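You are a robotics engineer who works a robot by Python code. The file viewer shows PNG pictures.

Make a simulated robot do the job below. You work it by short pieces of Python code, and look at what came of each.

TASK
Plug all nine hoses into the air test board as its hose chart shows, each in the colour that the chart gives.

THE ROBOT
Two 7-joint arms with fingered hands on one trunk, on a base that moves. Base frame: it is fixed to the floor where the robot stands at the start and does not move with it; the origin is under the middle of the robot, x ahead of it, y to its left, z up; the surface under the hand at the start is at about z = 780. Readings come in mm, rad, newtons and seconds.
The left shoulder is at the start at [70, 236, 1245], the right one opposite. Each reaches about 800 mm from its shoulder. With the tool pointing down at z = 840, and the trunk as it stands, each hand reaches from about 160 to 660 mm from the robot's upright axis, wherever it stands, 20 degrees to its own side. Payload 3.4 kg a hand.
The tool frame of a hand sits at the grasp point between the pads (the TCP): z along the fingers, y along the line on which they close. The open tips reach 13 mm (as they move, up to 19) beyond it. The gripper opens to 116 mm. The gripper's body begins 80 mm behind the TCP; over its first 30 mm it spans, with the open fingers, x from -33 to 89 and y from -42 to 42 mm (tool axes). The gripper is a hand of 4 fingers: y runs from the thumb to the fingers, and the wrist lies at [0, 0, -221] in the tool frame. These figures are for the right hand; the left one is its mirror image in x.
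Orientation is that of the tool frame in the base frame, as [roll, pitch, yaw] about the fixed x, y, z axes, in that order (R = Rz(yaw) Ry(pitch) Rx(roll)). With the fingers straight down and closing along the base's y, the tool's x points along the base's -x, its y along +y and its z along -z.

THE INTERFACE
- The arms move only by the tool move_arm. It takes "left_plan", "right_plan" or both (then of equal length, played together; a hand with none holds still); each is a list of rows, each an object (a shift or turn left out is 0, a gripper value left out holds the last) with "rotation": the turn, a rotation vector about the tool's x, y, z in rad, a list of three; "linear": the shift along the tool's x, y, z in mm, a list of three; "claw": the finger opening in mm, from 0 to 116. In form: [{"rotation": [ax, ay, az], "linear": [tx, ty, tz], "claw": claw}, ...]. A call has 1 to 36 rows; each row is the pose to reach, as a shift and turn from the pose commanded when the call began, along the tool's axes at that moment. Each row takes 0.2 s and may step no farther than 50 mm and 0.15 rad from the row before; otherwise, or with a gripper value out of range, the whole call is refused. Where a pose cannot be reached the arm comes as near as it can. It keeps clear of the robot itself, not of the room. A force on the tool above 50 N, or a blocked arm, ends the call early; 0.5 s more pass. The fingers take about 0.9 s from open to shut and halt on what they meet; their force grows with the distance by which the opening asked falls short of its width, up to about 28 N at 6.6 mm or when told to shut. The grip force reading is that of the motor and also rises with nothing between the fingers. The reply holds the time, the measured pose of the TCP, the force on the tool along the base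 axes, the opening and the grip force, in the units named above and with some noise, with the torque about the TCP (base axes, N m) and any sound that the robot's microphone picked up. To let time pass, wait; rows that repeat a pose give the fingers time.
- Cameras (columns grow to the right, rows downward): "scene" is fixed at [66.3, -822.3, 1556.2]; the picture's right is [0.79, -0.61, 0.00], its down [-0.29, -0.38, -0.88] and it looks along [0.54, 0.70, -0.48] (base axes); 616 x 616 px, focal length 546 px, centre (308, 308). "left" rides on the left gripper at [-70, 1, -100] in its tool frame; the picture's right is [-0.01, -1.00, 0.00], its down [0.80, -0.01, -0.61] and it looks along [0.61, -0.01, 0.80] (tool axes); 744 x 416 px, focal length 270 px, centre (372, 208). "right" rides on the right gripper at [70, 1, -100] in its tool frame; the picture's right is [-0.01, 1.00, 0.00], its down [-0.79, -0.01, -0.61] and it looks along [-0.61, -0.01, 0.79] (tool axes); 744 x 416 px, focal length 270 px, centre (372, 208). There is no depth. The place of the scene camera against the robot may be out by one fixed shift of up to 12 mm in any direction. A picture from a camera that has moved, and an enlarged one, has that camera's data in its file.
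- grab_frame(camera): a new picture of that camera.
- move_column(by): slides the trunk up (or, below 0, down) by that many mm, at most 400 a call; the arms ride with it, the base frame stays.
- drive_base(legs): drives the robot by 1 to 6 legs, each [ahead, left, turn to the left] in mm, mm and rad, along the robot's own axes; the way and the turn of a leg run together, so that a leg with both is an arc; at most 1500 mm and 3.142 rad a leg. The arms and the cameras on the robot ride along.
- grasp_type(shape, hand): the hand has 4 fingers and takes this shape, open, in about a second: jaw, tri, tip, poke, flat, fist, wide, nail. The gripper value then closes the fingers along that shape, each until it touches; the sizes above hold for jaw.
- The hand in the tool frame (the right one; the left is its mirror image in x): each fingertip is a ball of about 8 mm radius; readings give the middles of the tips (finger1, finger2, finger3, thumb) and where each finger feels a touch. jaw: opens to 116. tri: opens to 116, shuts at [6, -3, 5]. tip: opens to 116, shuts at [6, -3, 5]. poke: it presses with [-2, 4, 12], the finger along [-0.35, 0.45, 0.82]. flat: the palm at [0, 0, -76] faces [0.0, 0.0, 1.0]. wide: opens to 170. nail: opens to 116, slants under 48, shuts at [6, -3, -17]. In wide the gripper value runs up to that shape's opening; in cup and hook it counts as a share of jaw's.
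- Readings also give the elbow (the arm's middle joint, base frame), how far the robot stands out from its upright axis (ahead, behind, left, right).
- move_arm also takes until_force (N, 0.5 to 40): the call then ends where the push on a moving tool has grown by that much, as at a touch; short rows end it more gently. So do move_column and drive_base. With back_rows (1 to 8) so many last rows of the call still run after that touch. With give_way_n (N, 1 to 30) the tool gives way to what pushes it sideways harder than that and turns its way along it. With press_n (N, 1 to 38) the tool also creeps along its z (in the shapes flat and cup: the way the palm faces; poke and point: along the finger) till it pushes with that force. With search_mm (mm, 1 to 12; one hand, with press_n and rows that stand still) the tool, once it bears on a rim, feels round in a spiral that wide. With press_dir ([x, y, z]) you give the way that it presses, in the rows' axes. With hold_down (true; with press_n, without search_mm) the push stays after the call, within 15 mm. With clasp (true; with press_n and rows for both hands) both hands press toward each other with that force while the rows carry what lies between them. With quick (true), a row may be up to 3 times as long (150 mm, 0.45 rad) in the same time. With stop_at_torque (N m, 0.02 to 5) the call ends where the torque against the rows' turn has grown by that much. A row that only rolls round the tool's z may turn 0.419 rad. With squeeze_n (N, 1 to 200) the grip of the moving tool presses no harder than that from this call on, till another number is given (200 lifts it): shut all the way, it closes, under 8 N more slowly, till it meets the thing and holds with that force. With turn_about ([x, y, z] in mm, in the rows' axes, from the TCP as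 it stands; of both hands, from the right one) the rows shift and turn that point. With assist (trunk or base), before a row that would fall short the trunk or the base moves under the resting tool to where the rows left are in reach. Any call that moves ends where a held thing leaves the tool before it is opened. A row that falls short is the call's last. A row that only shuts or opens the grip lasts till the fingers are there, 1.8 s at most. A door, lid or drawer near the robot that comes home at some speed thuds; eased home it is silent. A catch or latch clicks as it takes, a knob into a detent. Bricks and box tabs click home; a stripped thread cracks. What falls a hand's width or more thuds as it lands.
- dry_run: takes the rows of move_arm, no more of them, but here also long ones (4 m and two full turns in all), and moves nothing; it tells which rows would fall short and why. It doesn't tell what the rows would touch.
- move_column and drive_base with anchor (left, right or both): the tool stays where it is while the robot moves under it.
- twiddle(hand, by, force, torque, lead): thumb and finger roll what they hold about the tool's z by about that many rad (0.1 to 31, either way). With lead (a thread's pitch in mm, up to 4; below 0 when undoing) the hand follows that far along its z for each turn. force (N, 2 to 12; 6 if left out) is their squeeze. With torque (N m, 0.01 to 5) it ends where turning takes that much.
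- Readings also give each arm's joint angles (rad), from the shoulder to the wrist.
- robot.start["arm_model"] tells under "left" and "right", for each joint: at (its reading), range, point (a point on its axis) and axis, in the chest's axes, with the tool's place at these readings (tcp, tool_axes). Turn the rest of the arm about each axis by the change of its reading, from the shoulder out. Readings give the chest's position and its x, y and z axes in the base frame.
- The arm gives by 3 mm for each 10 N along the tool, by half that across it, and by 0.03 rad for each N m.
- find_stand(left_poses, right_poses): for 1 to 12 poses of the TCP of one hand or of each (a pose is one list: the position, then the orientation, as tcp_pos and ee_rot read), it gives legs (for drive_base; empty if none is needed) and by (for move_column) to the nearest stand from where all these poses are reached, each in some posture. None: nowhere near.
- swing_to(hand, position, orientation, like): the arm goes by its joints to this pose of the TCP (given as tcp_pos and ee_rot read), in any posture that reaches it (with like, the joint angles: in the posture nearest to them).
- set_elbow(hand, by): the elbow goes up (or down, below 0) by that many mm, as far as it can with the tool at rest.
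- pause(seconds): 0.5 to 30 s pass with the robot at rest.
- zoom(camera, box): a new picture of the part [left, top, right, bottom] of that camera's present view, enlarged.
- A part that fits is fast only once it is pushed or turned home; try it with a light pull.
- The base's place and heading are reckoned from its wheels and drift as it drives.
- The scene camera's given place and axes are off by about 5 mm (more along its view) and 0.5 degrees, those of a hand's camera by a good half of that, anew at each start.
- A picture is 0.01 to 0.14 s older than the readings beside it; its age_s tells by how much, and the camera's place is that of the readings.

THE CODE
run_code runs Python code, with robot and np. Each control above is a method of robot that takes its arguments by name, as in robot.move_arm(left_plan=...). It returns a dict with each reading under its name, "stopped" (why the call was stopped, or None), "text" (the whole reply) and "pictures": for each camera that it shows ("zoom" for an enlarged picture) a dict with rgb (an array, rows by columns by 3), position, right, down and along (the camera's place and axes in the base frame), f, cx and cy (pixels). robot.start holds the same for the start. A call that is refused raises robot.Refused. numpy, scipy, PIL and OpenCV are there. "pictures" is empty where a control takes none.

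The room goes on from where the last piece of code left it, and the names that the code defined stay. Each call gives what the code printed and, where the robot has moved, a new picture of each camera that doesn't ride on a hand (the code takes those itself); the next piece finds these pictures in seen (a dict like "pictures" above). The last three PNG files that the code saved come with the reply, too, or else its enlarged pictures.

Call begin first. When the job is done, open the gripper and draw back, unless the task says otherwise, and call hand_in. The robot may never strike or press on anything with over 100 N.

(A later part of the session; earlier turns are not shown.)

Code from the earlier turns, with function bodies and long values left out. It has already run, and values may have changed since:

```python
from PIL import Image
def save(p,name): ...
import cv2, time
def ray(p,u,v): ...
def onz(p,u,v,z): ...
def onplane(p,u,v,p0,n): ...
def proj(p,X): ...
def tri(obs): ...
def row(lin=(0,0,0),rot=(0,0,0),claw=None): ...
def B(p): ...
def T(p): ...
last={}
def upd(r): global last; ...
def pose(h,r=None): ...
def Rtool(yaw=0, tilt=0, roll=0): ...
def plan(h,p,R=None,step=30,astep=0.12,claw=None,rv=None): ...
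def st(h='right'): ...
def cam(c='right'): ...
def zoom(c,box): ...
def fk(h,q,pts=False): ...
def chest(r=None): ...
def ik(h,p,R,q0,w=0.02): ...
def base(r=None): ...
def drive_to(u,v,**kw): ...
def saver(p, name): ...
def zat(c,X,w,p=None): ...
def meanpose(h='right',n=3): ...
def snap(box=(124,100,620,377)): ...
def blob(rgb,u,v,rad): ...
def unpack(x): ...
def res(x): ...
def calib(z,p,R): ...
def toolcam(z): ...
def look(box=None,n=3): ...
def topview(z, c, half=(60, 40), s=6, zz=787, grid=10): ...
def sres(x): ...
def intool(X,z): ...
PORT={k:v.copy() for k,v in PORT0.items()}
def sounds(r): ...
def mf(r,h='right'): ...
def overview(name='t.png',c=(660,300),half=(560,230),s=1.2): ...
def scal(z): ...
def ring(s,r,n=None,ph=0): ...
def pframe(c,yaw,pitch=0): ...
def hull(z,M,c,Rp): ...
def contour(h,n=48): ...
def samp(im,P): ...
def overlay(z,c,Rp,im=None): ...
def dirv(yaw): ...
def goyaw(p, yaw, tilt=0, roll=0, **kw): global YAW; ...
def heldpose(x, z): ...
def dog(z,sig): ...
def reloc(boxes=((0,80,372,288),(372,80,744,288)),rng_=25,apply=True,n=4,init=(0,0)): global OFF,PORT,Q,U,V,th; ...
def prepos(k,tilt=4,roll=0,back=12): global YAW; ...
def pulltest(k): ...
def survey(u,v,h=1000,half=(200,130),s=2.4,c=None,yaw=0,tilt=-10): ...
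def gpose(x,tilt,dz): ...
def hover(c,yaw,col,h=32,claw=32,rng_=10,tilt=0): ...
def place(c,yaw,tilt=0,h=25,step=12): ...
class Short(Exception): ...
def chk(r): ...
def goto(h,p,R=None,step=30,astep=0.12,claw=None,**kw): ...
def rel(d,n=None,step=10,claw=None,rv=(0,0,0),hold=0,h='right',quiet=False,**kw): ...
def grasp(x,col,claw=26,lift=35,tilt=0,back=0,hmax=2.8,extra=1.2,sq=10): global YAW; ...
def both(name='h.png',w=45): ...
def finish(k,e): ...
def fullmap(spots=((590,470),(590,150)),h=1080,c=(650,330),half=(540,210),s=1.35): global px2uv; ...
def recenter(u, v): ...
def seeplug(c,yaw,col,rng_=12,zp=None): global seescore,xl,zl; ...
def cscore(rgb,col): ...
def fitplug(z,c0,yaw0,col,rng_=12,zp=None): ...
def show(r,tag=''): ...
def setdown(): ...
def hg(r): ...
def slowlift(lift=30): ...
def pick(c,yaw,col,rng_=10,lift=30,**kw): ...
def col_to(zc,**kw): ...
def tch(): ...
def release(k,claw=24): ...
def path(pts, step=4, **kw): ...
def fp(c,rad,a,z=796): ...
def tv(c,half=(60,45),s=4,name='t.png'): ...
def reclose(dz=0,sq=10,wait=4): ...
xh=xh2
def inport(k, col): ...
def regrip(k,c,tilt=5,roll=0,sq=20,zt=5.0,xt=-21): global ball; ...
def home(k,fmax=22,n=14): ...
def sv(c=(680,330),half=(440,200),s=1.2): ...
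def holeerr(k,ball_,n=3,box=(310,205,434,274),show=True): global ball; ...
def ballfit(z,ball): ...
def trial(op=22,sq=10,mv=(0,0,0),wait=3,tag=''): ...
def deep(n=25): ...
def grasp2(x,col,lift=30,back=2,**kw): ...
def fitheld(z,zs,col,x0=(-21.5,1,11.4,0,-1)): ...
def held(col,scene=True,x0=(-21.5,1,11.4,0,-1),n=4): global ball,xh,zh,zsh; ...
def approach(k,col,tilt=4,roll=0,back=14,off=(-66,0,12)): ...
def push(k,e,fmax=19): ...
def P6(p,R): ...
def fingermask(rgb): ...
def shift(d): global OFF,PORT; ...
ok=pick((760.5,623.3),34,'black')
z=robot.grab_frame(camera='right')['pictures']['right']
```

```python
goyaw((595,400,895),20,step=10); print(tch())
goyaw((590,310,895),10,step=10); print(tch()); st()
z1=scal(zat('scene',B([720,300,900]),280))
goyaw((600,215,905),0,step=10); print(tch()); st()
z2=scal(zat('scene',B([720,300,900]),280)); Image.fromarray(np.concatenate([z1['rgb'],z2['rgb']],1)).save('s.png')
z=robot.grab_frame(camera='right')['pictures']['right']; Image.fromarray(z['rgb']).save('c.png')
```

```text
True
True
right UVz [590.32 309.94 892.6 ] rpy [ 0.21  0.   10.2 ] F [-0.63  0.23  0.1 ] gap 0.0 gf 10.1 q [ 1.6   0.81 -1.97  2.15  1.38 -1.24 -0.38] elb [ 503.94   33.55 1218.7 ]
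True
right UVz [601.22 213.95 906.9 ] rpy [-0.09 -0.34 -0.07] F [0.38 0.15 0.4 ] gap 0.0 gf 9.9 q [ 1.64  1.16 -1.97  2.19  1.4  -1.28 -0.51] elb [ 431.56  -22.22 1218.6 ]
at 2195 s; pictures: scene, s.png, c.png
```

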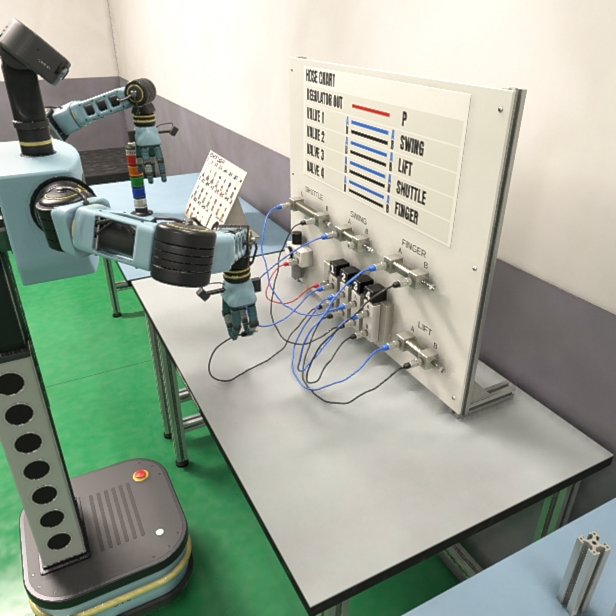

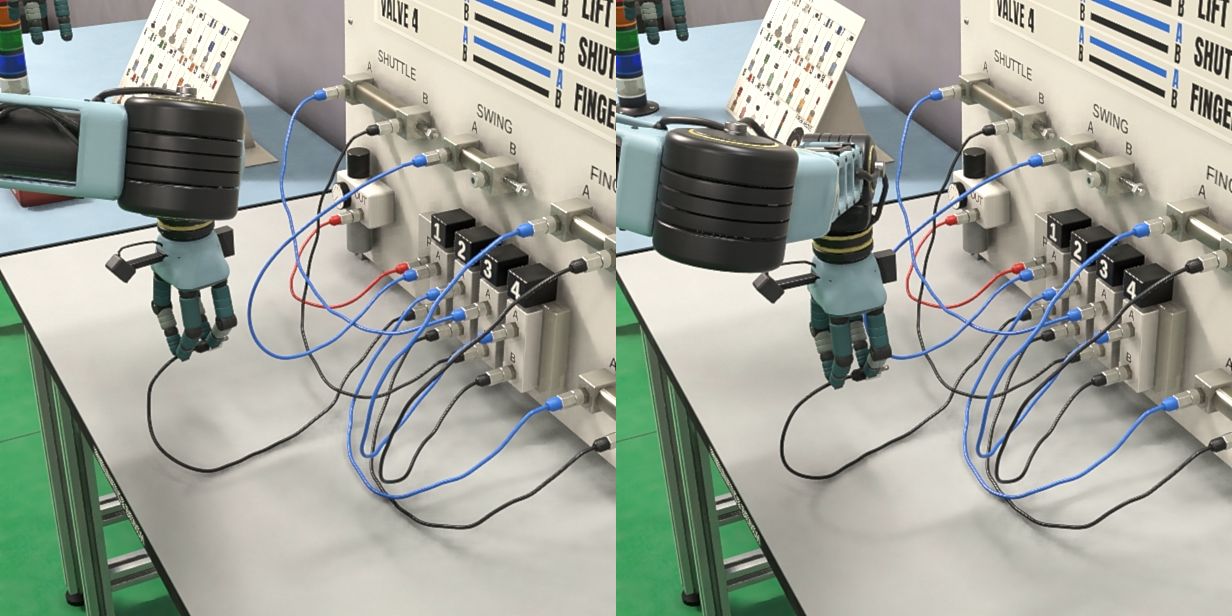

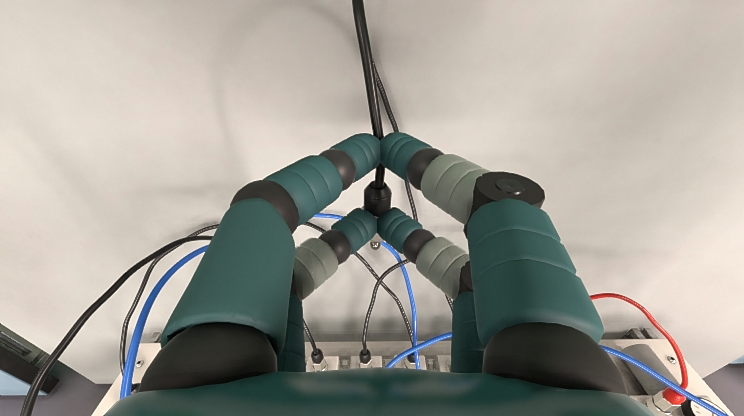

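```python
goyaw((650,215,960),0,step=10); print(tch())
col_to(1310); print(tch()); st()
drive_to(280,450); print(tch()); st()
goyaw((775,228,1085),0,step=10); print(tch()); st()
z2=scal(zat('scene',B([780,260,980]),240)); Image.fromarray(z2['rgb']).save('s.png')
z=robot.grab_frame(camera='right')['pictures']['right']; Image.fromarray(z['rgb']).save('c.png')
```

```text
True
True
right UVz [ 647.83  213.39 1043.6 ] rpy [ 0.09  0.29 -0.13] F [-0.11  0.09 -1.6 ] gap 0.0 gf 10.1 q [ 1.72  1.07 -1.88  2.02  1.56 -1.38 -0.62] elb [ 449.15  -11.92 1325.1 ]
base (array([279.56, 448.54]), -0.123) None
True
right UVz [ 705.01  212.1  1046.2 ] rpy [ 0.21  0.11 -0.13] F [-0.46 -0.36 -0.9 ] gap 0.0 gf 10.1 q [ 1.72  1.07 -1.88  2.03  1.56 -1.38 -0.62] elb [ 505.02  -13.27 1324.9 ]
True
right UVz [ 777.04  228.64 1084.2 ] rpy [-0.15 -0.06 -0.19] F [-0.53  1.04 -1.1 ] gap 0.0 gf 9.8 q [ 1.74  0.86 -1.79  1.71  1.66 -1.46 -0.73] elb [ 550.83   22.44 1340.2 ]
at 2204 s; pictures: scene, s.png, c.png
```

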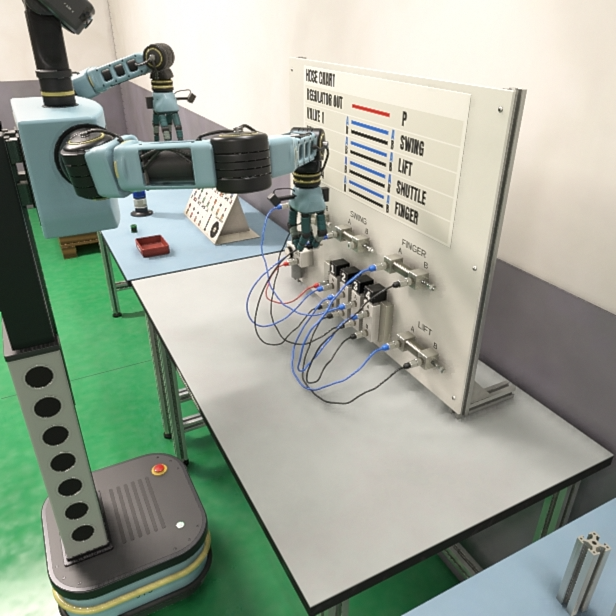

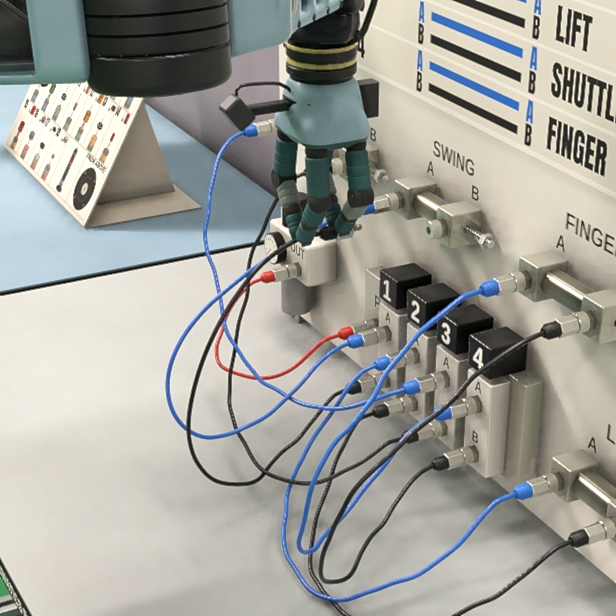

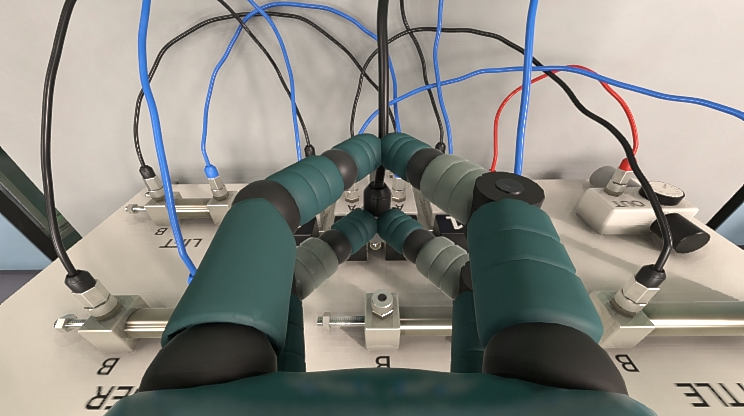

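```python
z=look((330,262,434,340),n=4); Pk=B(PORT['SwB']); u,v=proj(z,Pk); d=np.dot(Pk-z['position'],z['along'])
print(u,v,d, z['rgb'].shape)
im=np.array(z['rgb']); cv2.drawMarker(im,(int(u),int(v)),(255,0,0),0,14)
g=cv2.GaussianBlur(z['rgb'].astype(np.float32).mean(2),(0,0),5)
h,w=g.shape; sub=g[h//4:3*h//4,w//3:2*w//3]; j,i=np.unravel_index(sub.argmin(),sub.shape); u0,v0=i+w//3,j+h//4
a,b,rr=blob(z['rgb'],u0,v0,3.2*z['f']/d); cv2.drawMarker(im,(int(a),int(b)),(0,255,0),0,14)
H=T(onplane(z,a,b,Pk,np.array([0,0,1.]))); print('hole',H,'minus model',H-PORT['SwB'],rr*d/z['f'])
Image.fromarray(im).save('r.png')
```

```text
358.9129396265059 191.2820453189754 211.7254179150067 (416, 744, 3)
hole [ 892.59  234.03 1055.47] minus model [-0.61  2.36  0.  ] 3.29837464666634
at 2206 s; pictures: scene, r.png
```

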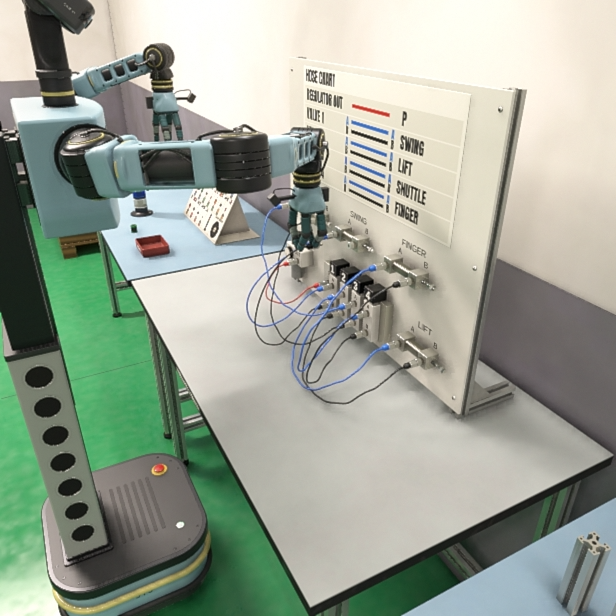

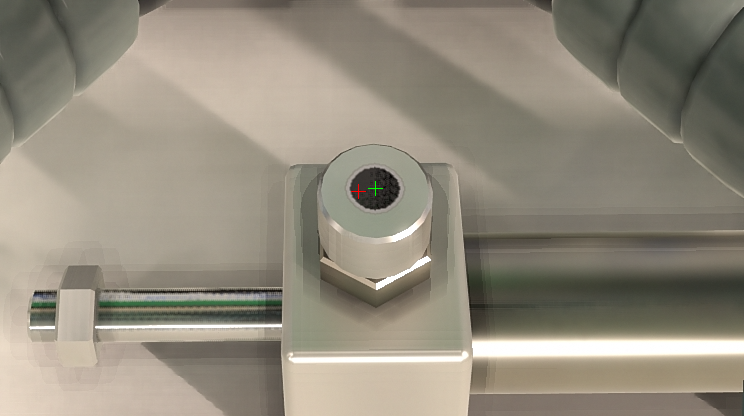

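```python
shift([-0.6,2.36,0])
e=approach('SwB','black',tilt=3); print(e, xh); st()
```

```text
held [-21.43   2.24   9.12  -1.97   1.53] ball [-38.11   1.66   8.68] score 0.87
ball [-38.11   1.66   8.68] -> [-37.68   0.37   9.53] 0.96
hole seen-model [ 0.    0.03 -0.53] r mm 3.16 hole-ball [13.29  1.91 -0.04]
[13.29  1.91 -0.04] [-21.43   2.24   9.12  -1.97   1.53]
right UVz [ 841.18  230.52 1062.5 ] rpy [ 0.03 -3.04  1.88] F [-0.01  0.1   0.4 ] gap 0.0 gf 10.0 q [ 1.65  0.71 -1.77  1.42  1.62 -1.39 -0.89] elb [ 577.49   56.62 1325.7 ]
at 2214 s; pictures: scene, r.png
```

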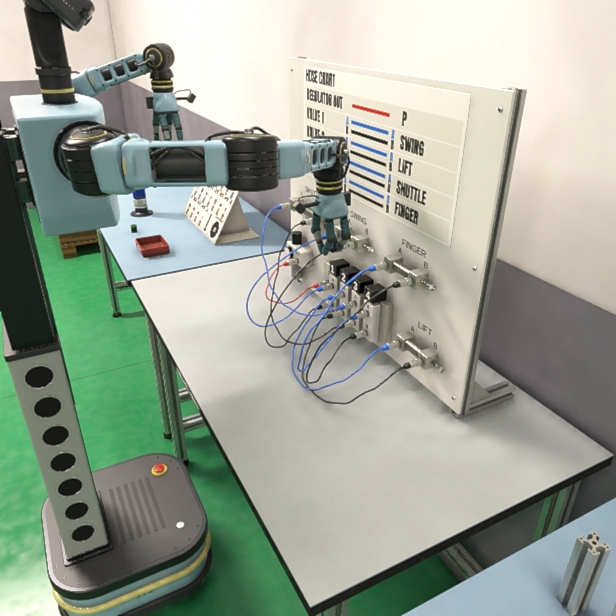

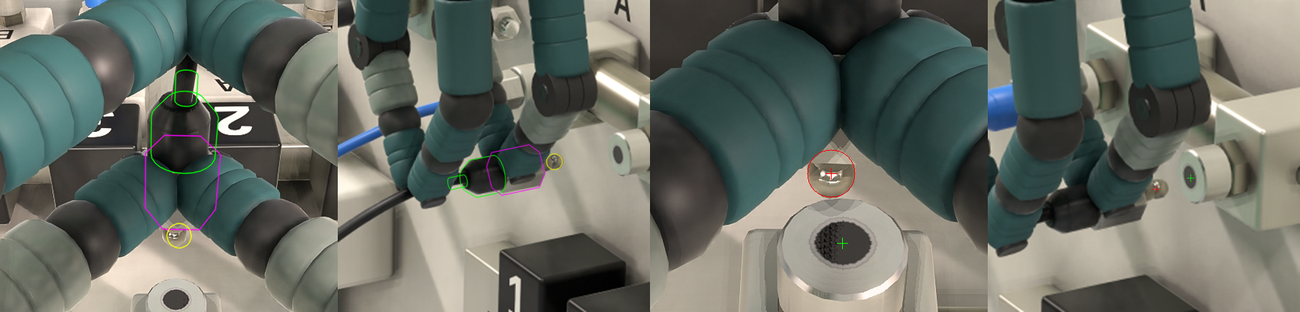

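```python
ok=finish('SwB',e); print(ok); st()
```

```text
HEARD snap
-5.9:0.1,0.1,-0.3 | -4.0:0.3,0.3,-0.4 | -2.7:-0.6,0.1,-0.0 | 0.2:-1.8,-0.2,-0.0 | -0.9:-3.6,-0.2,0.1 | 2.3:-4.4,-0.5,0.2 | 2.7:-5.4,-0.6,0.8 | 3.4:-7.5,-0.6,0.8 | 4.8:-8.7,-0.7,1.1 | 5.6:-10.8,-1.0,1.4 | 5.9:-11.9,0.3,1.3 | 7.6:-10.3,-0.8,2.1
snapped True
pull b [9.4 1.  1. ] F [ 5.9 -0.8  1.9]
holds True
True
right UVz [ 809.61  232.51 1110.6 ] rpy [-0.09 -3.15  1.7 ] F [-0.36  0.46  0.3 ] gap 24.6 gf 0.1 q [ 1.76  0.8  -1.75  1.61  1.66 -1.48 -0.8 ] elb [ 560.21   37.29 1344.4 ]
at 2238 s; pictures: scene, p.png
```

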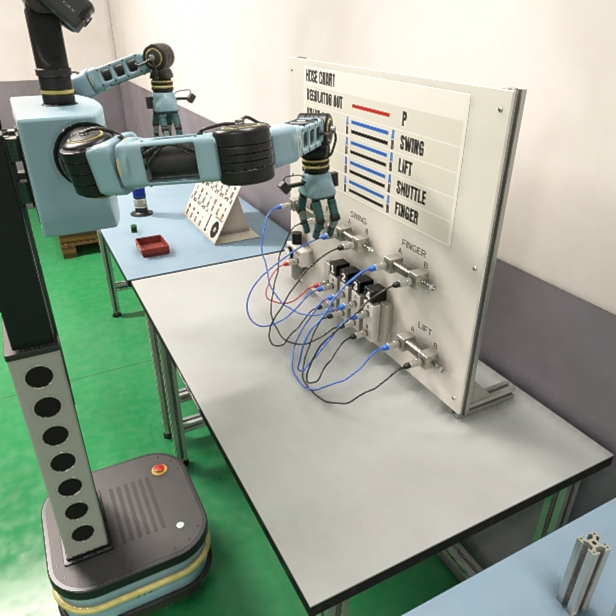

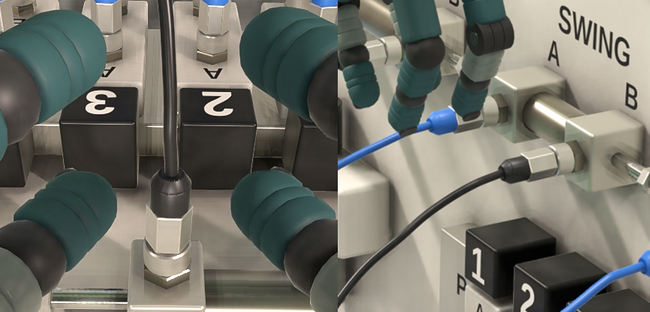

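```python
goyaw((740,250,1150),0,step=15,claw=60)
goyaw((690,270,1150),0,-10,step=15,claw=116); st()
z=robot.grab_frame(camera='right')['pictures']['right']; Image.fromarray(z['rgb']).resize((1488,832),Image.LANCZOS).save('c.png')
z1=zat('scene',B([800,250,930]),330); Image.fromarray(z1['rgb']).resize((1100,1100),Image.LANCZOS).save('s.png')
print({k:np.round(v,0).tolist() for k,v in PORT.items()})
```

```text
right UVz [ 691.06  271.95 1151.2 ] rpy [ 0.03 10.26 -0.07] F [0.03 0.61 0.1 ] gap 115.4 gf 0.0 q [ 1.8   0.85 -1.68  1.89  1.89 -1.68 -0.52] elb [ 549.67   26.23 1359.8 ]
{'1A': [883.0, 314.0, 912.0], '1B': [883.0, 314.0, 858.0], '2A': [883.0, 258.0, 912.0], '2B': [883.0, 258.0, 858.0], '3A': [883.0, 202.0, 912.0], '3B': [883.0, 202.0, 858.0], '4A': [883.0, 146.0, 912.0], '4B': [883.0, 146.0, 858.0], 'FA': [892.0, 99.0, 1056.0], 'FB': [891.0, 9.0, 1056.0], 'LA': [892.0, 29.0, 891.0], 'LB': [892.0, -51.0, 891.0], 'OUT': [887.0, 527.0, 900.0], 'P': [905.0, 374.0, 890.0], 'ShA': [893.0, 580.0, 1056.0], 'ShB': [893.0, 429.0, 1056.0], 'SwA': [893.0, 314.0, 1056.0], 'SwB': [893.0, 234.0, 1055.0]}
at 2241 s; pictures: scene, c.png, s.png
```

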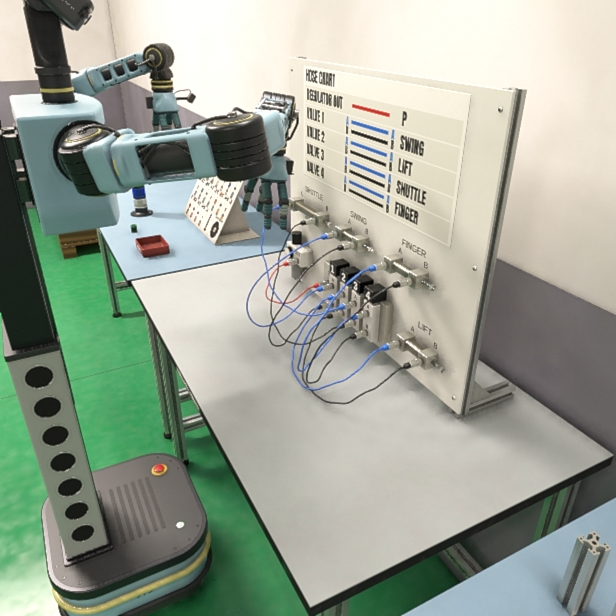

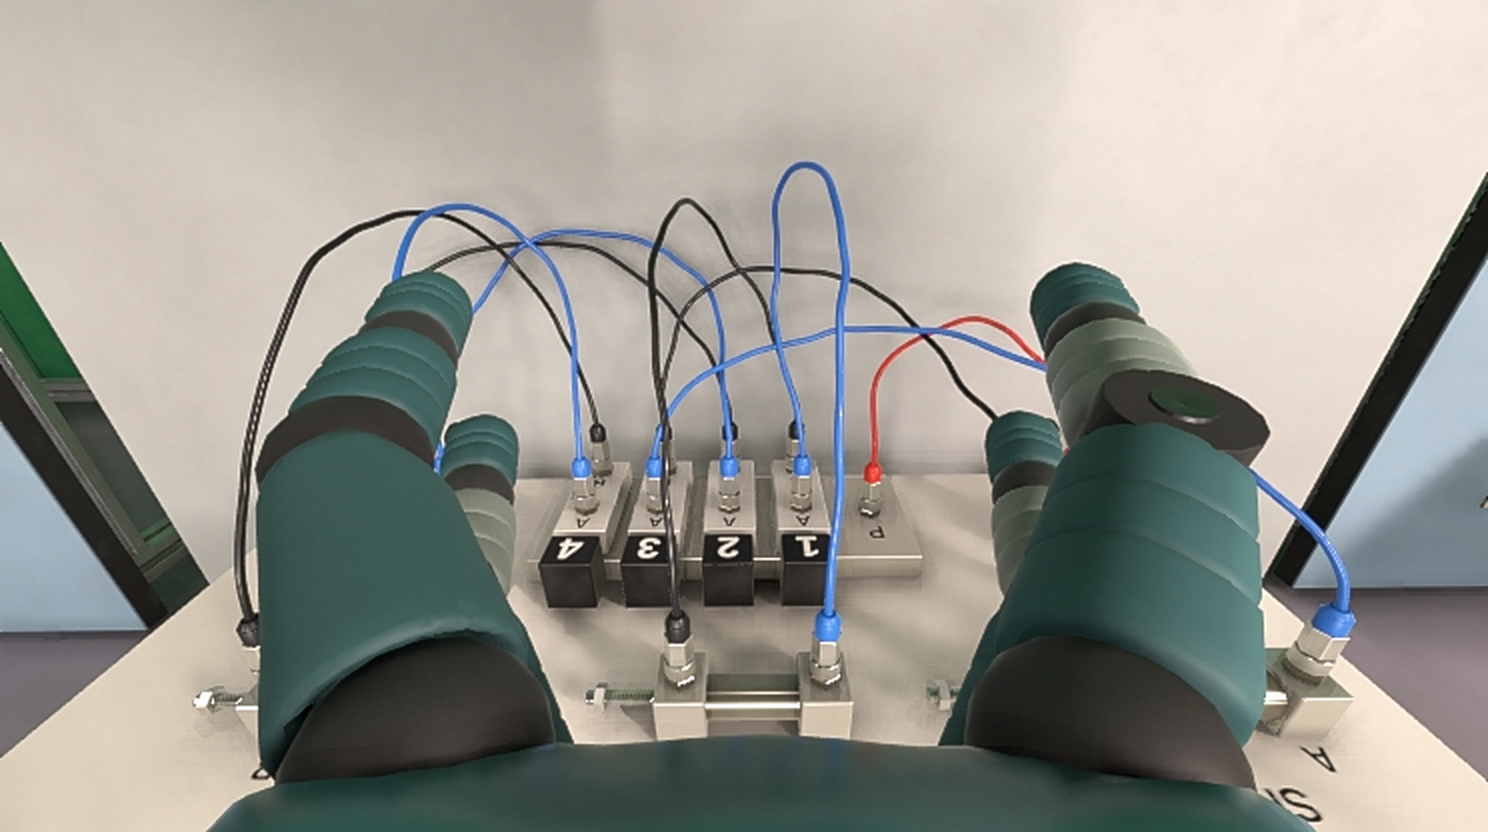

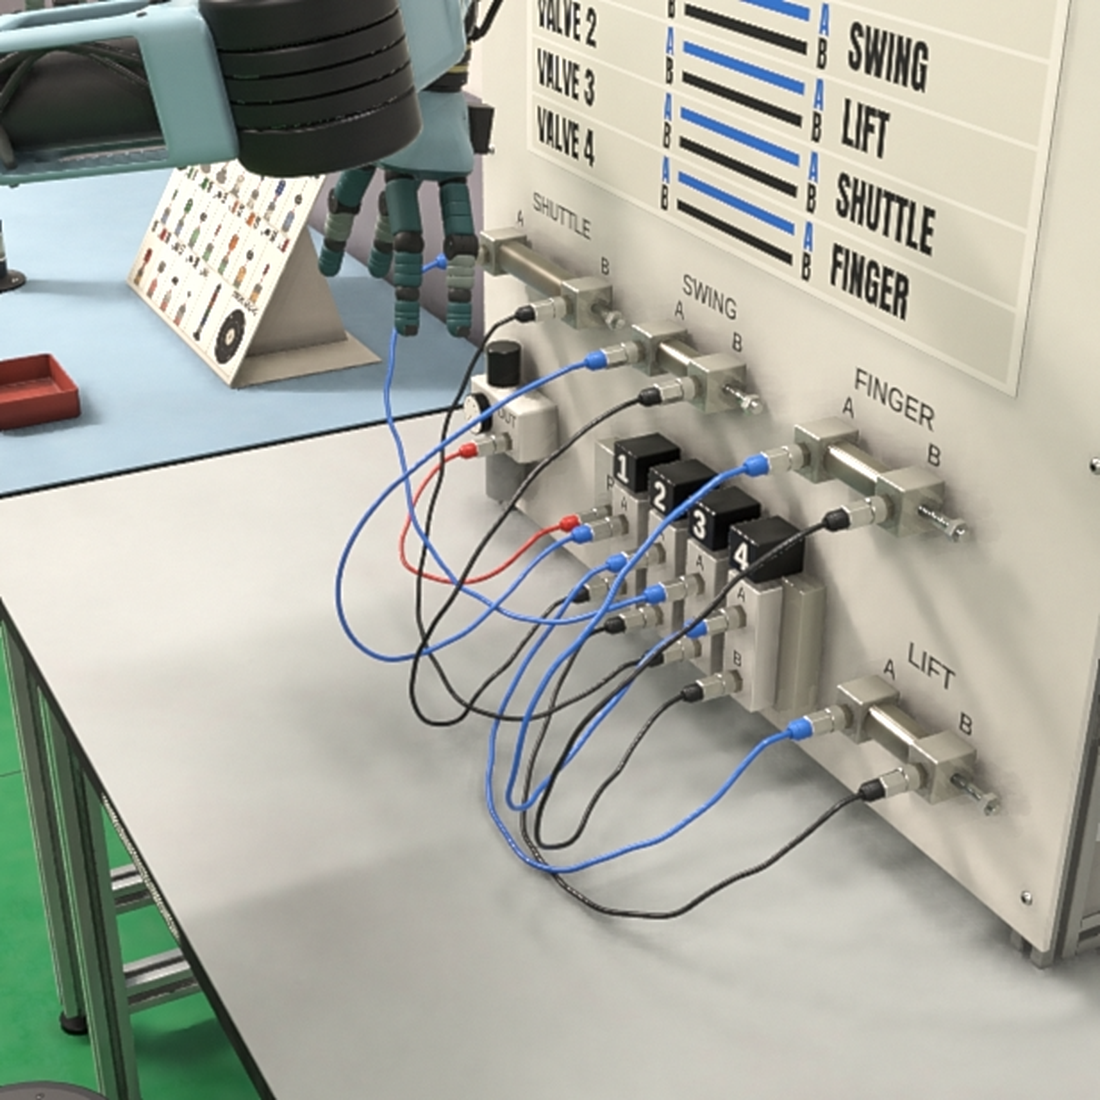

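```python
drive_to(170,400); st()
robot.pause(seconds=3)
z=zat('scene',B([935,240,1300]),330); Image.fromarray(z['rgb']).resize((900,900),Image.LANCZOS).save('c.png')
tiles=[]
order=['OUT','P','1A','SwA','1B','SwB','2A','LA','2B','LB','3A','ShA','3B','ShB','4A','FA','4B','FB']
for k in order:
    z=zat('scene',B(PORT[k]-[12,0,0]),36); im=cv2.resize(np.array(z['rgb']),(230,230),interpolation=cv2.INTER_AREA)
    cv2.putText(im,k,(5,22),0,0.7,(0,140,0),2); tiles.append(im)
Image.fromarray(np.concatenate([np.concatenate(tiles[i*6:i*6+6],1) for i in range(3)],0)).save('p.png')
print({k:v for k,v in last.items() if 'left' in k and ('gap' in k or 'open' in k or 'tcp' in k)})
```

```text
base (array([177.89, 398.36]), -0.118) None
right UVz [ 584.73  225.24 1151.1 ] rpy [-0.03 10.49  0.1 ] F [-0.54 -0.57  0.7 ] gap 115.4 gf 0.1 q [ 1.8   0.85 -1.68  1.89  1.89 -1.68 -0.53] elb [ 442.68  -21.67 1355.5 ]
{'left_tcp_pos': [607.3, 688.8, 1217.2], 'left_finger_gap': 116.0}
at 2246 s; pictures: scene, c.png, p.png
```

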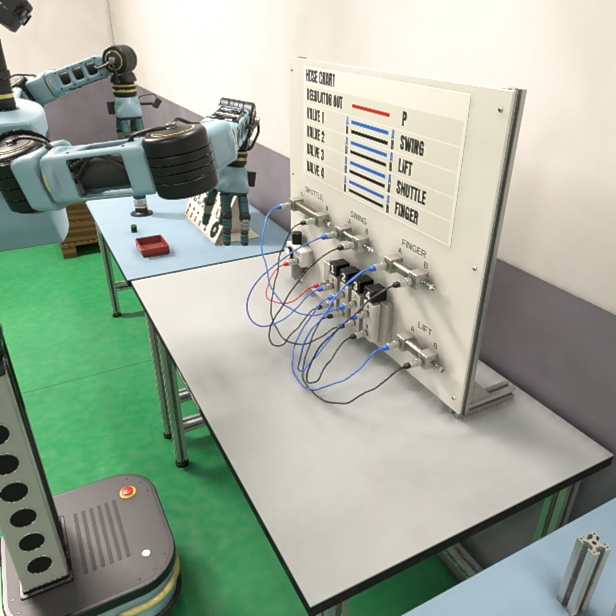

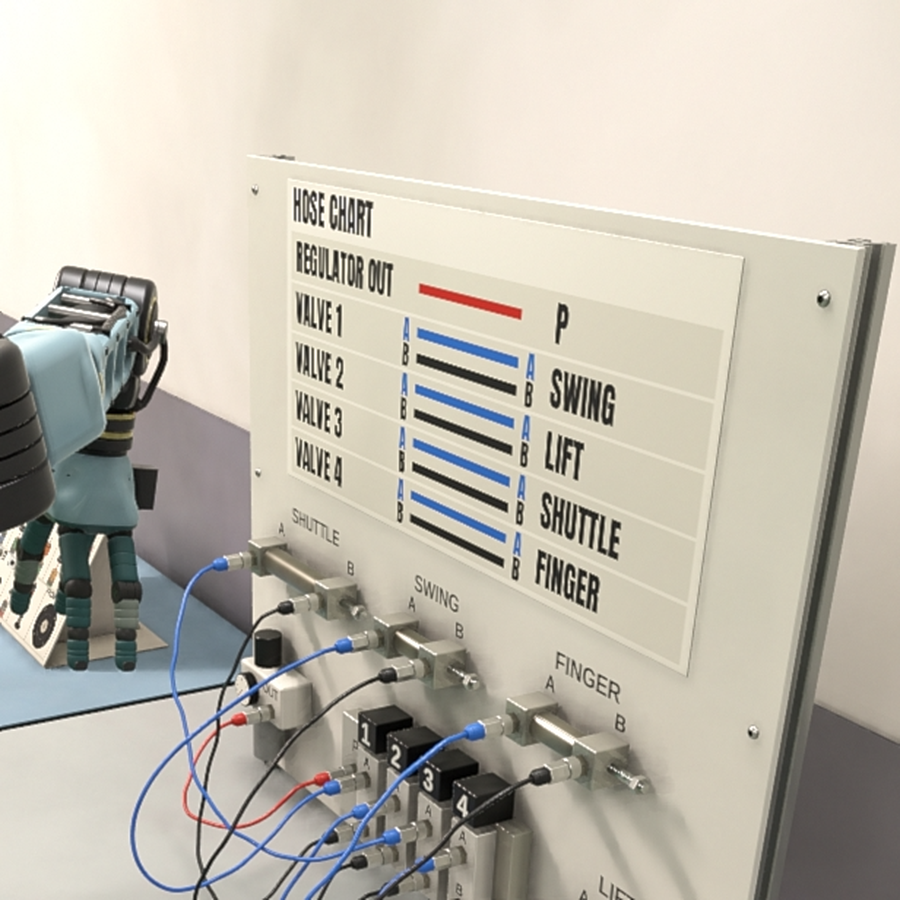

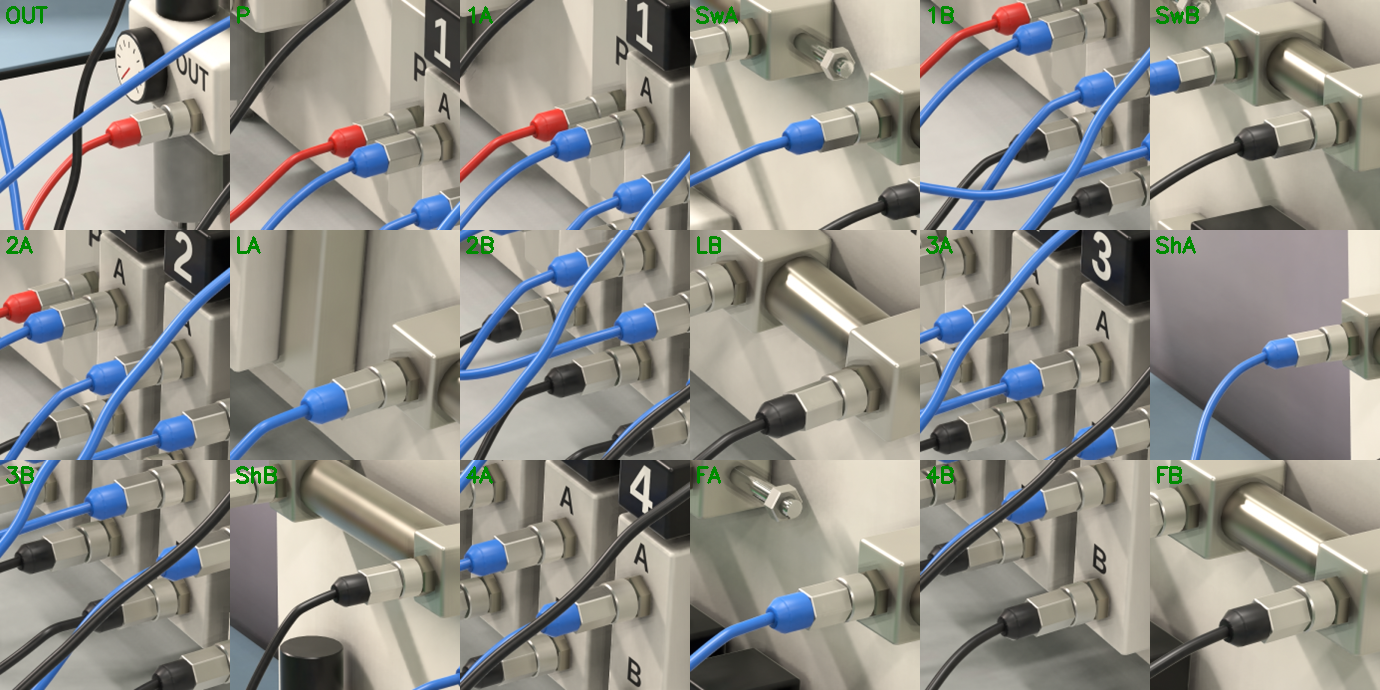

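Request:
hand_in()

```text
Handed in.
```

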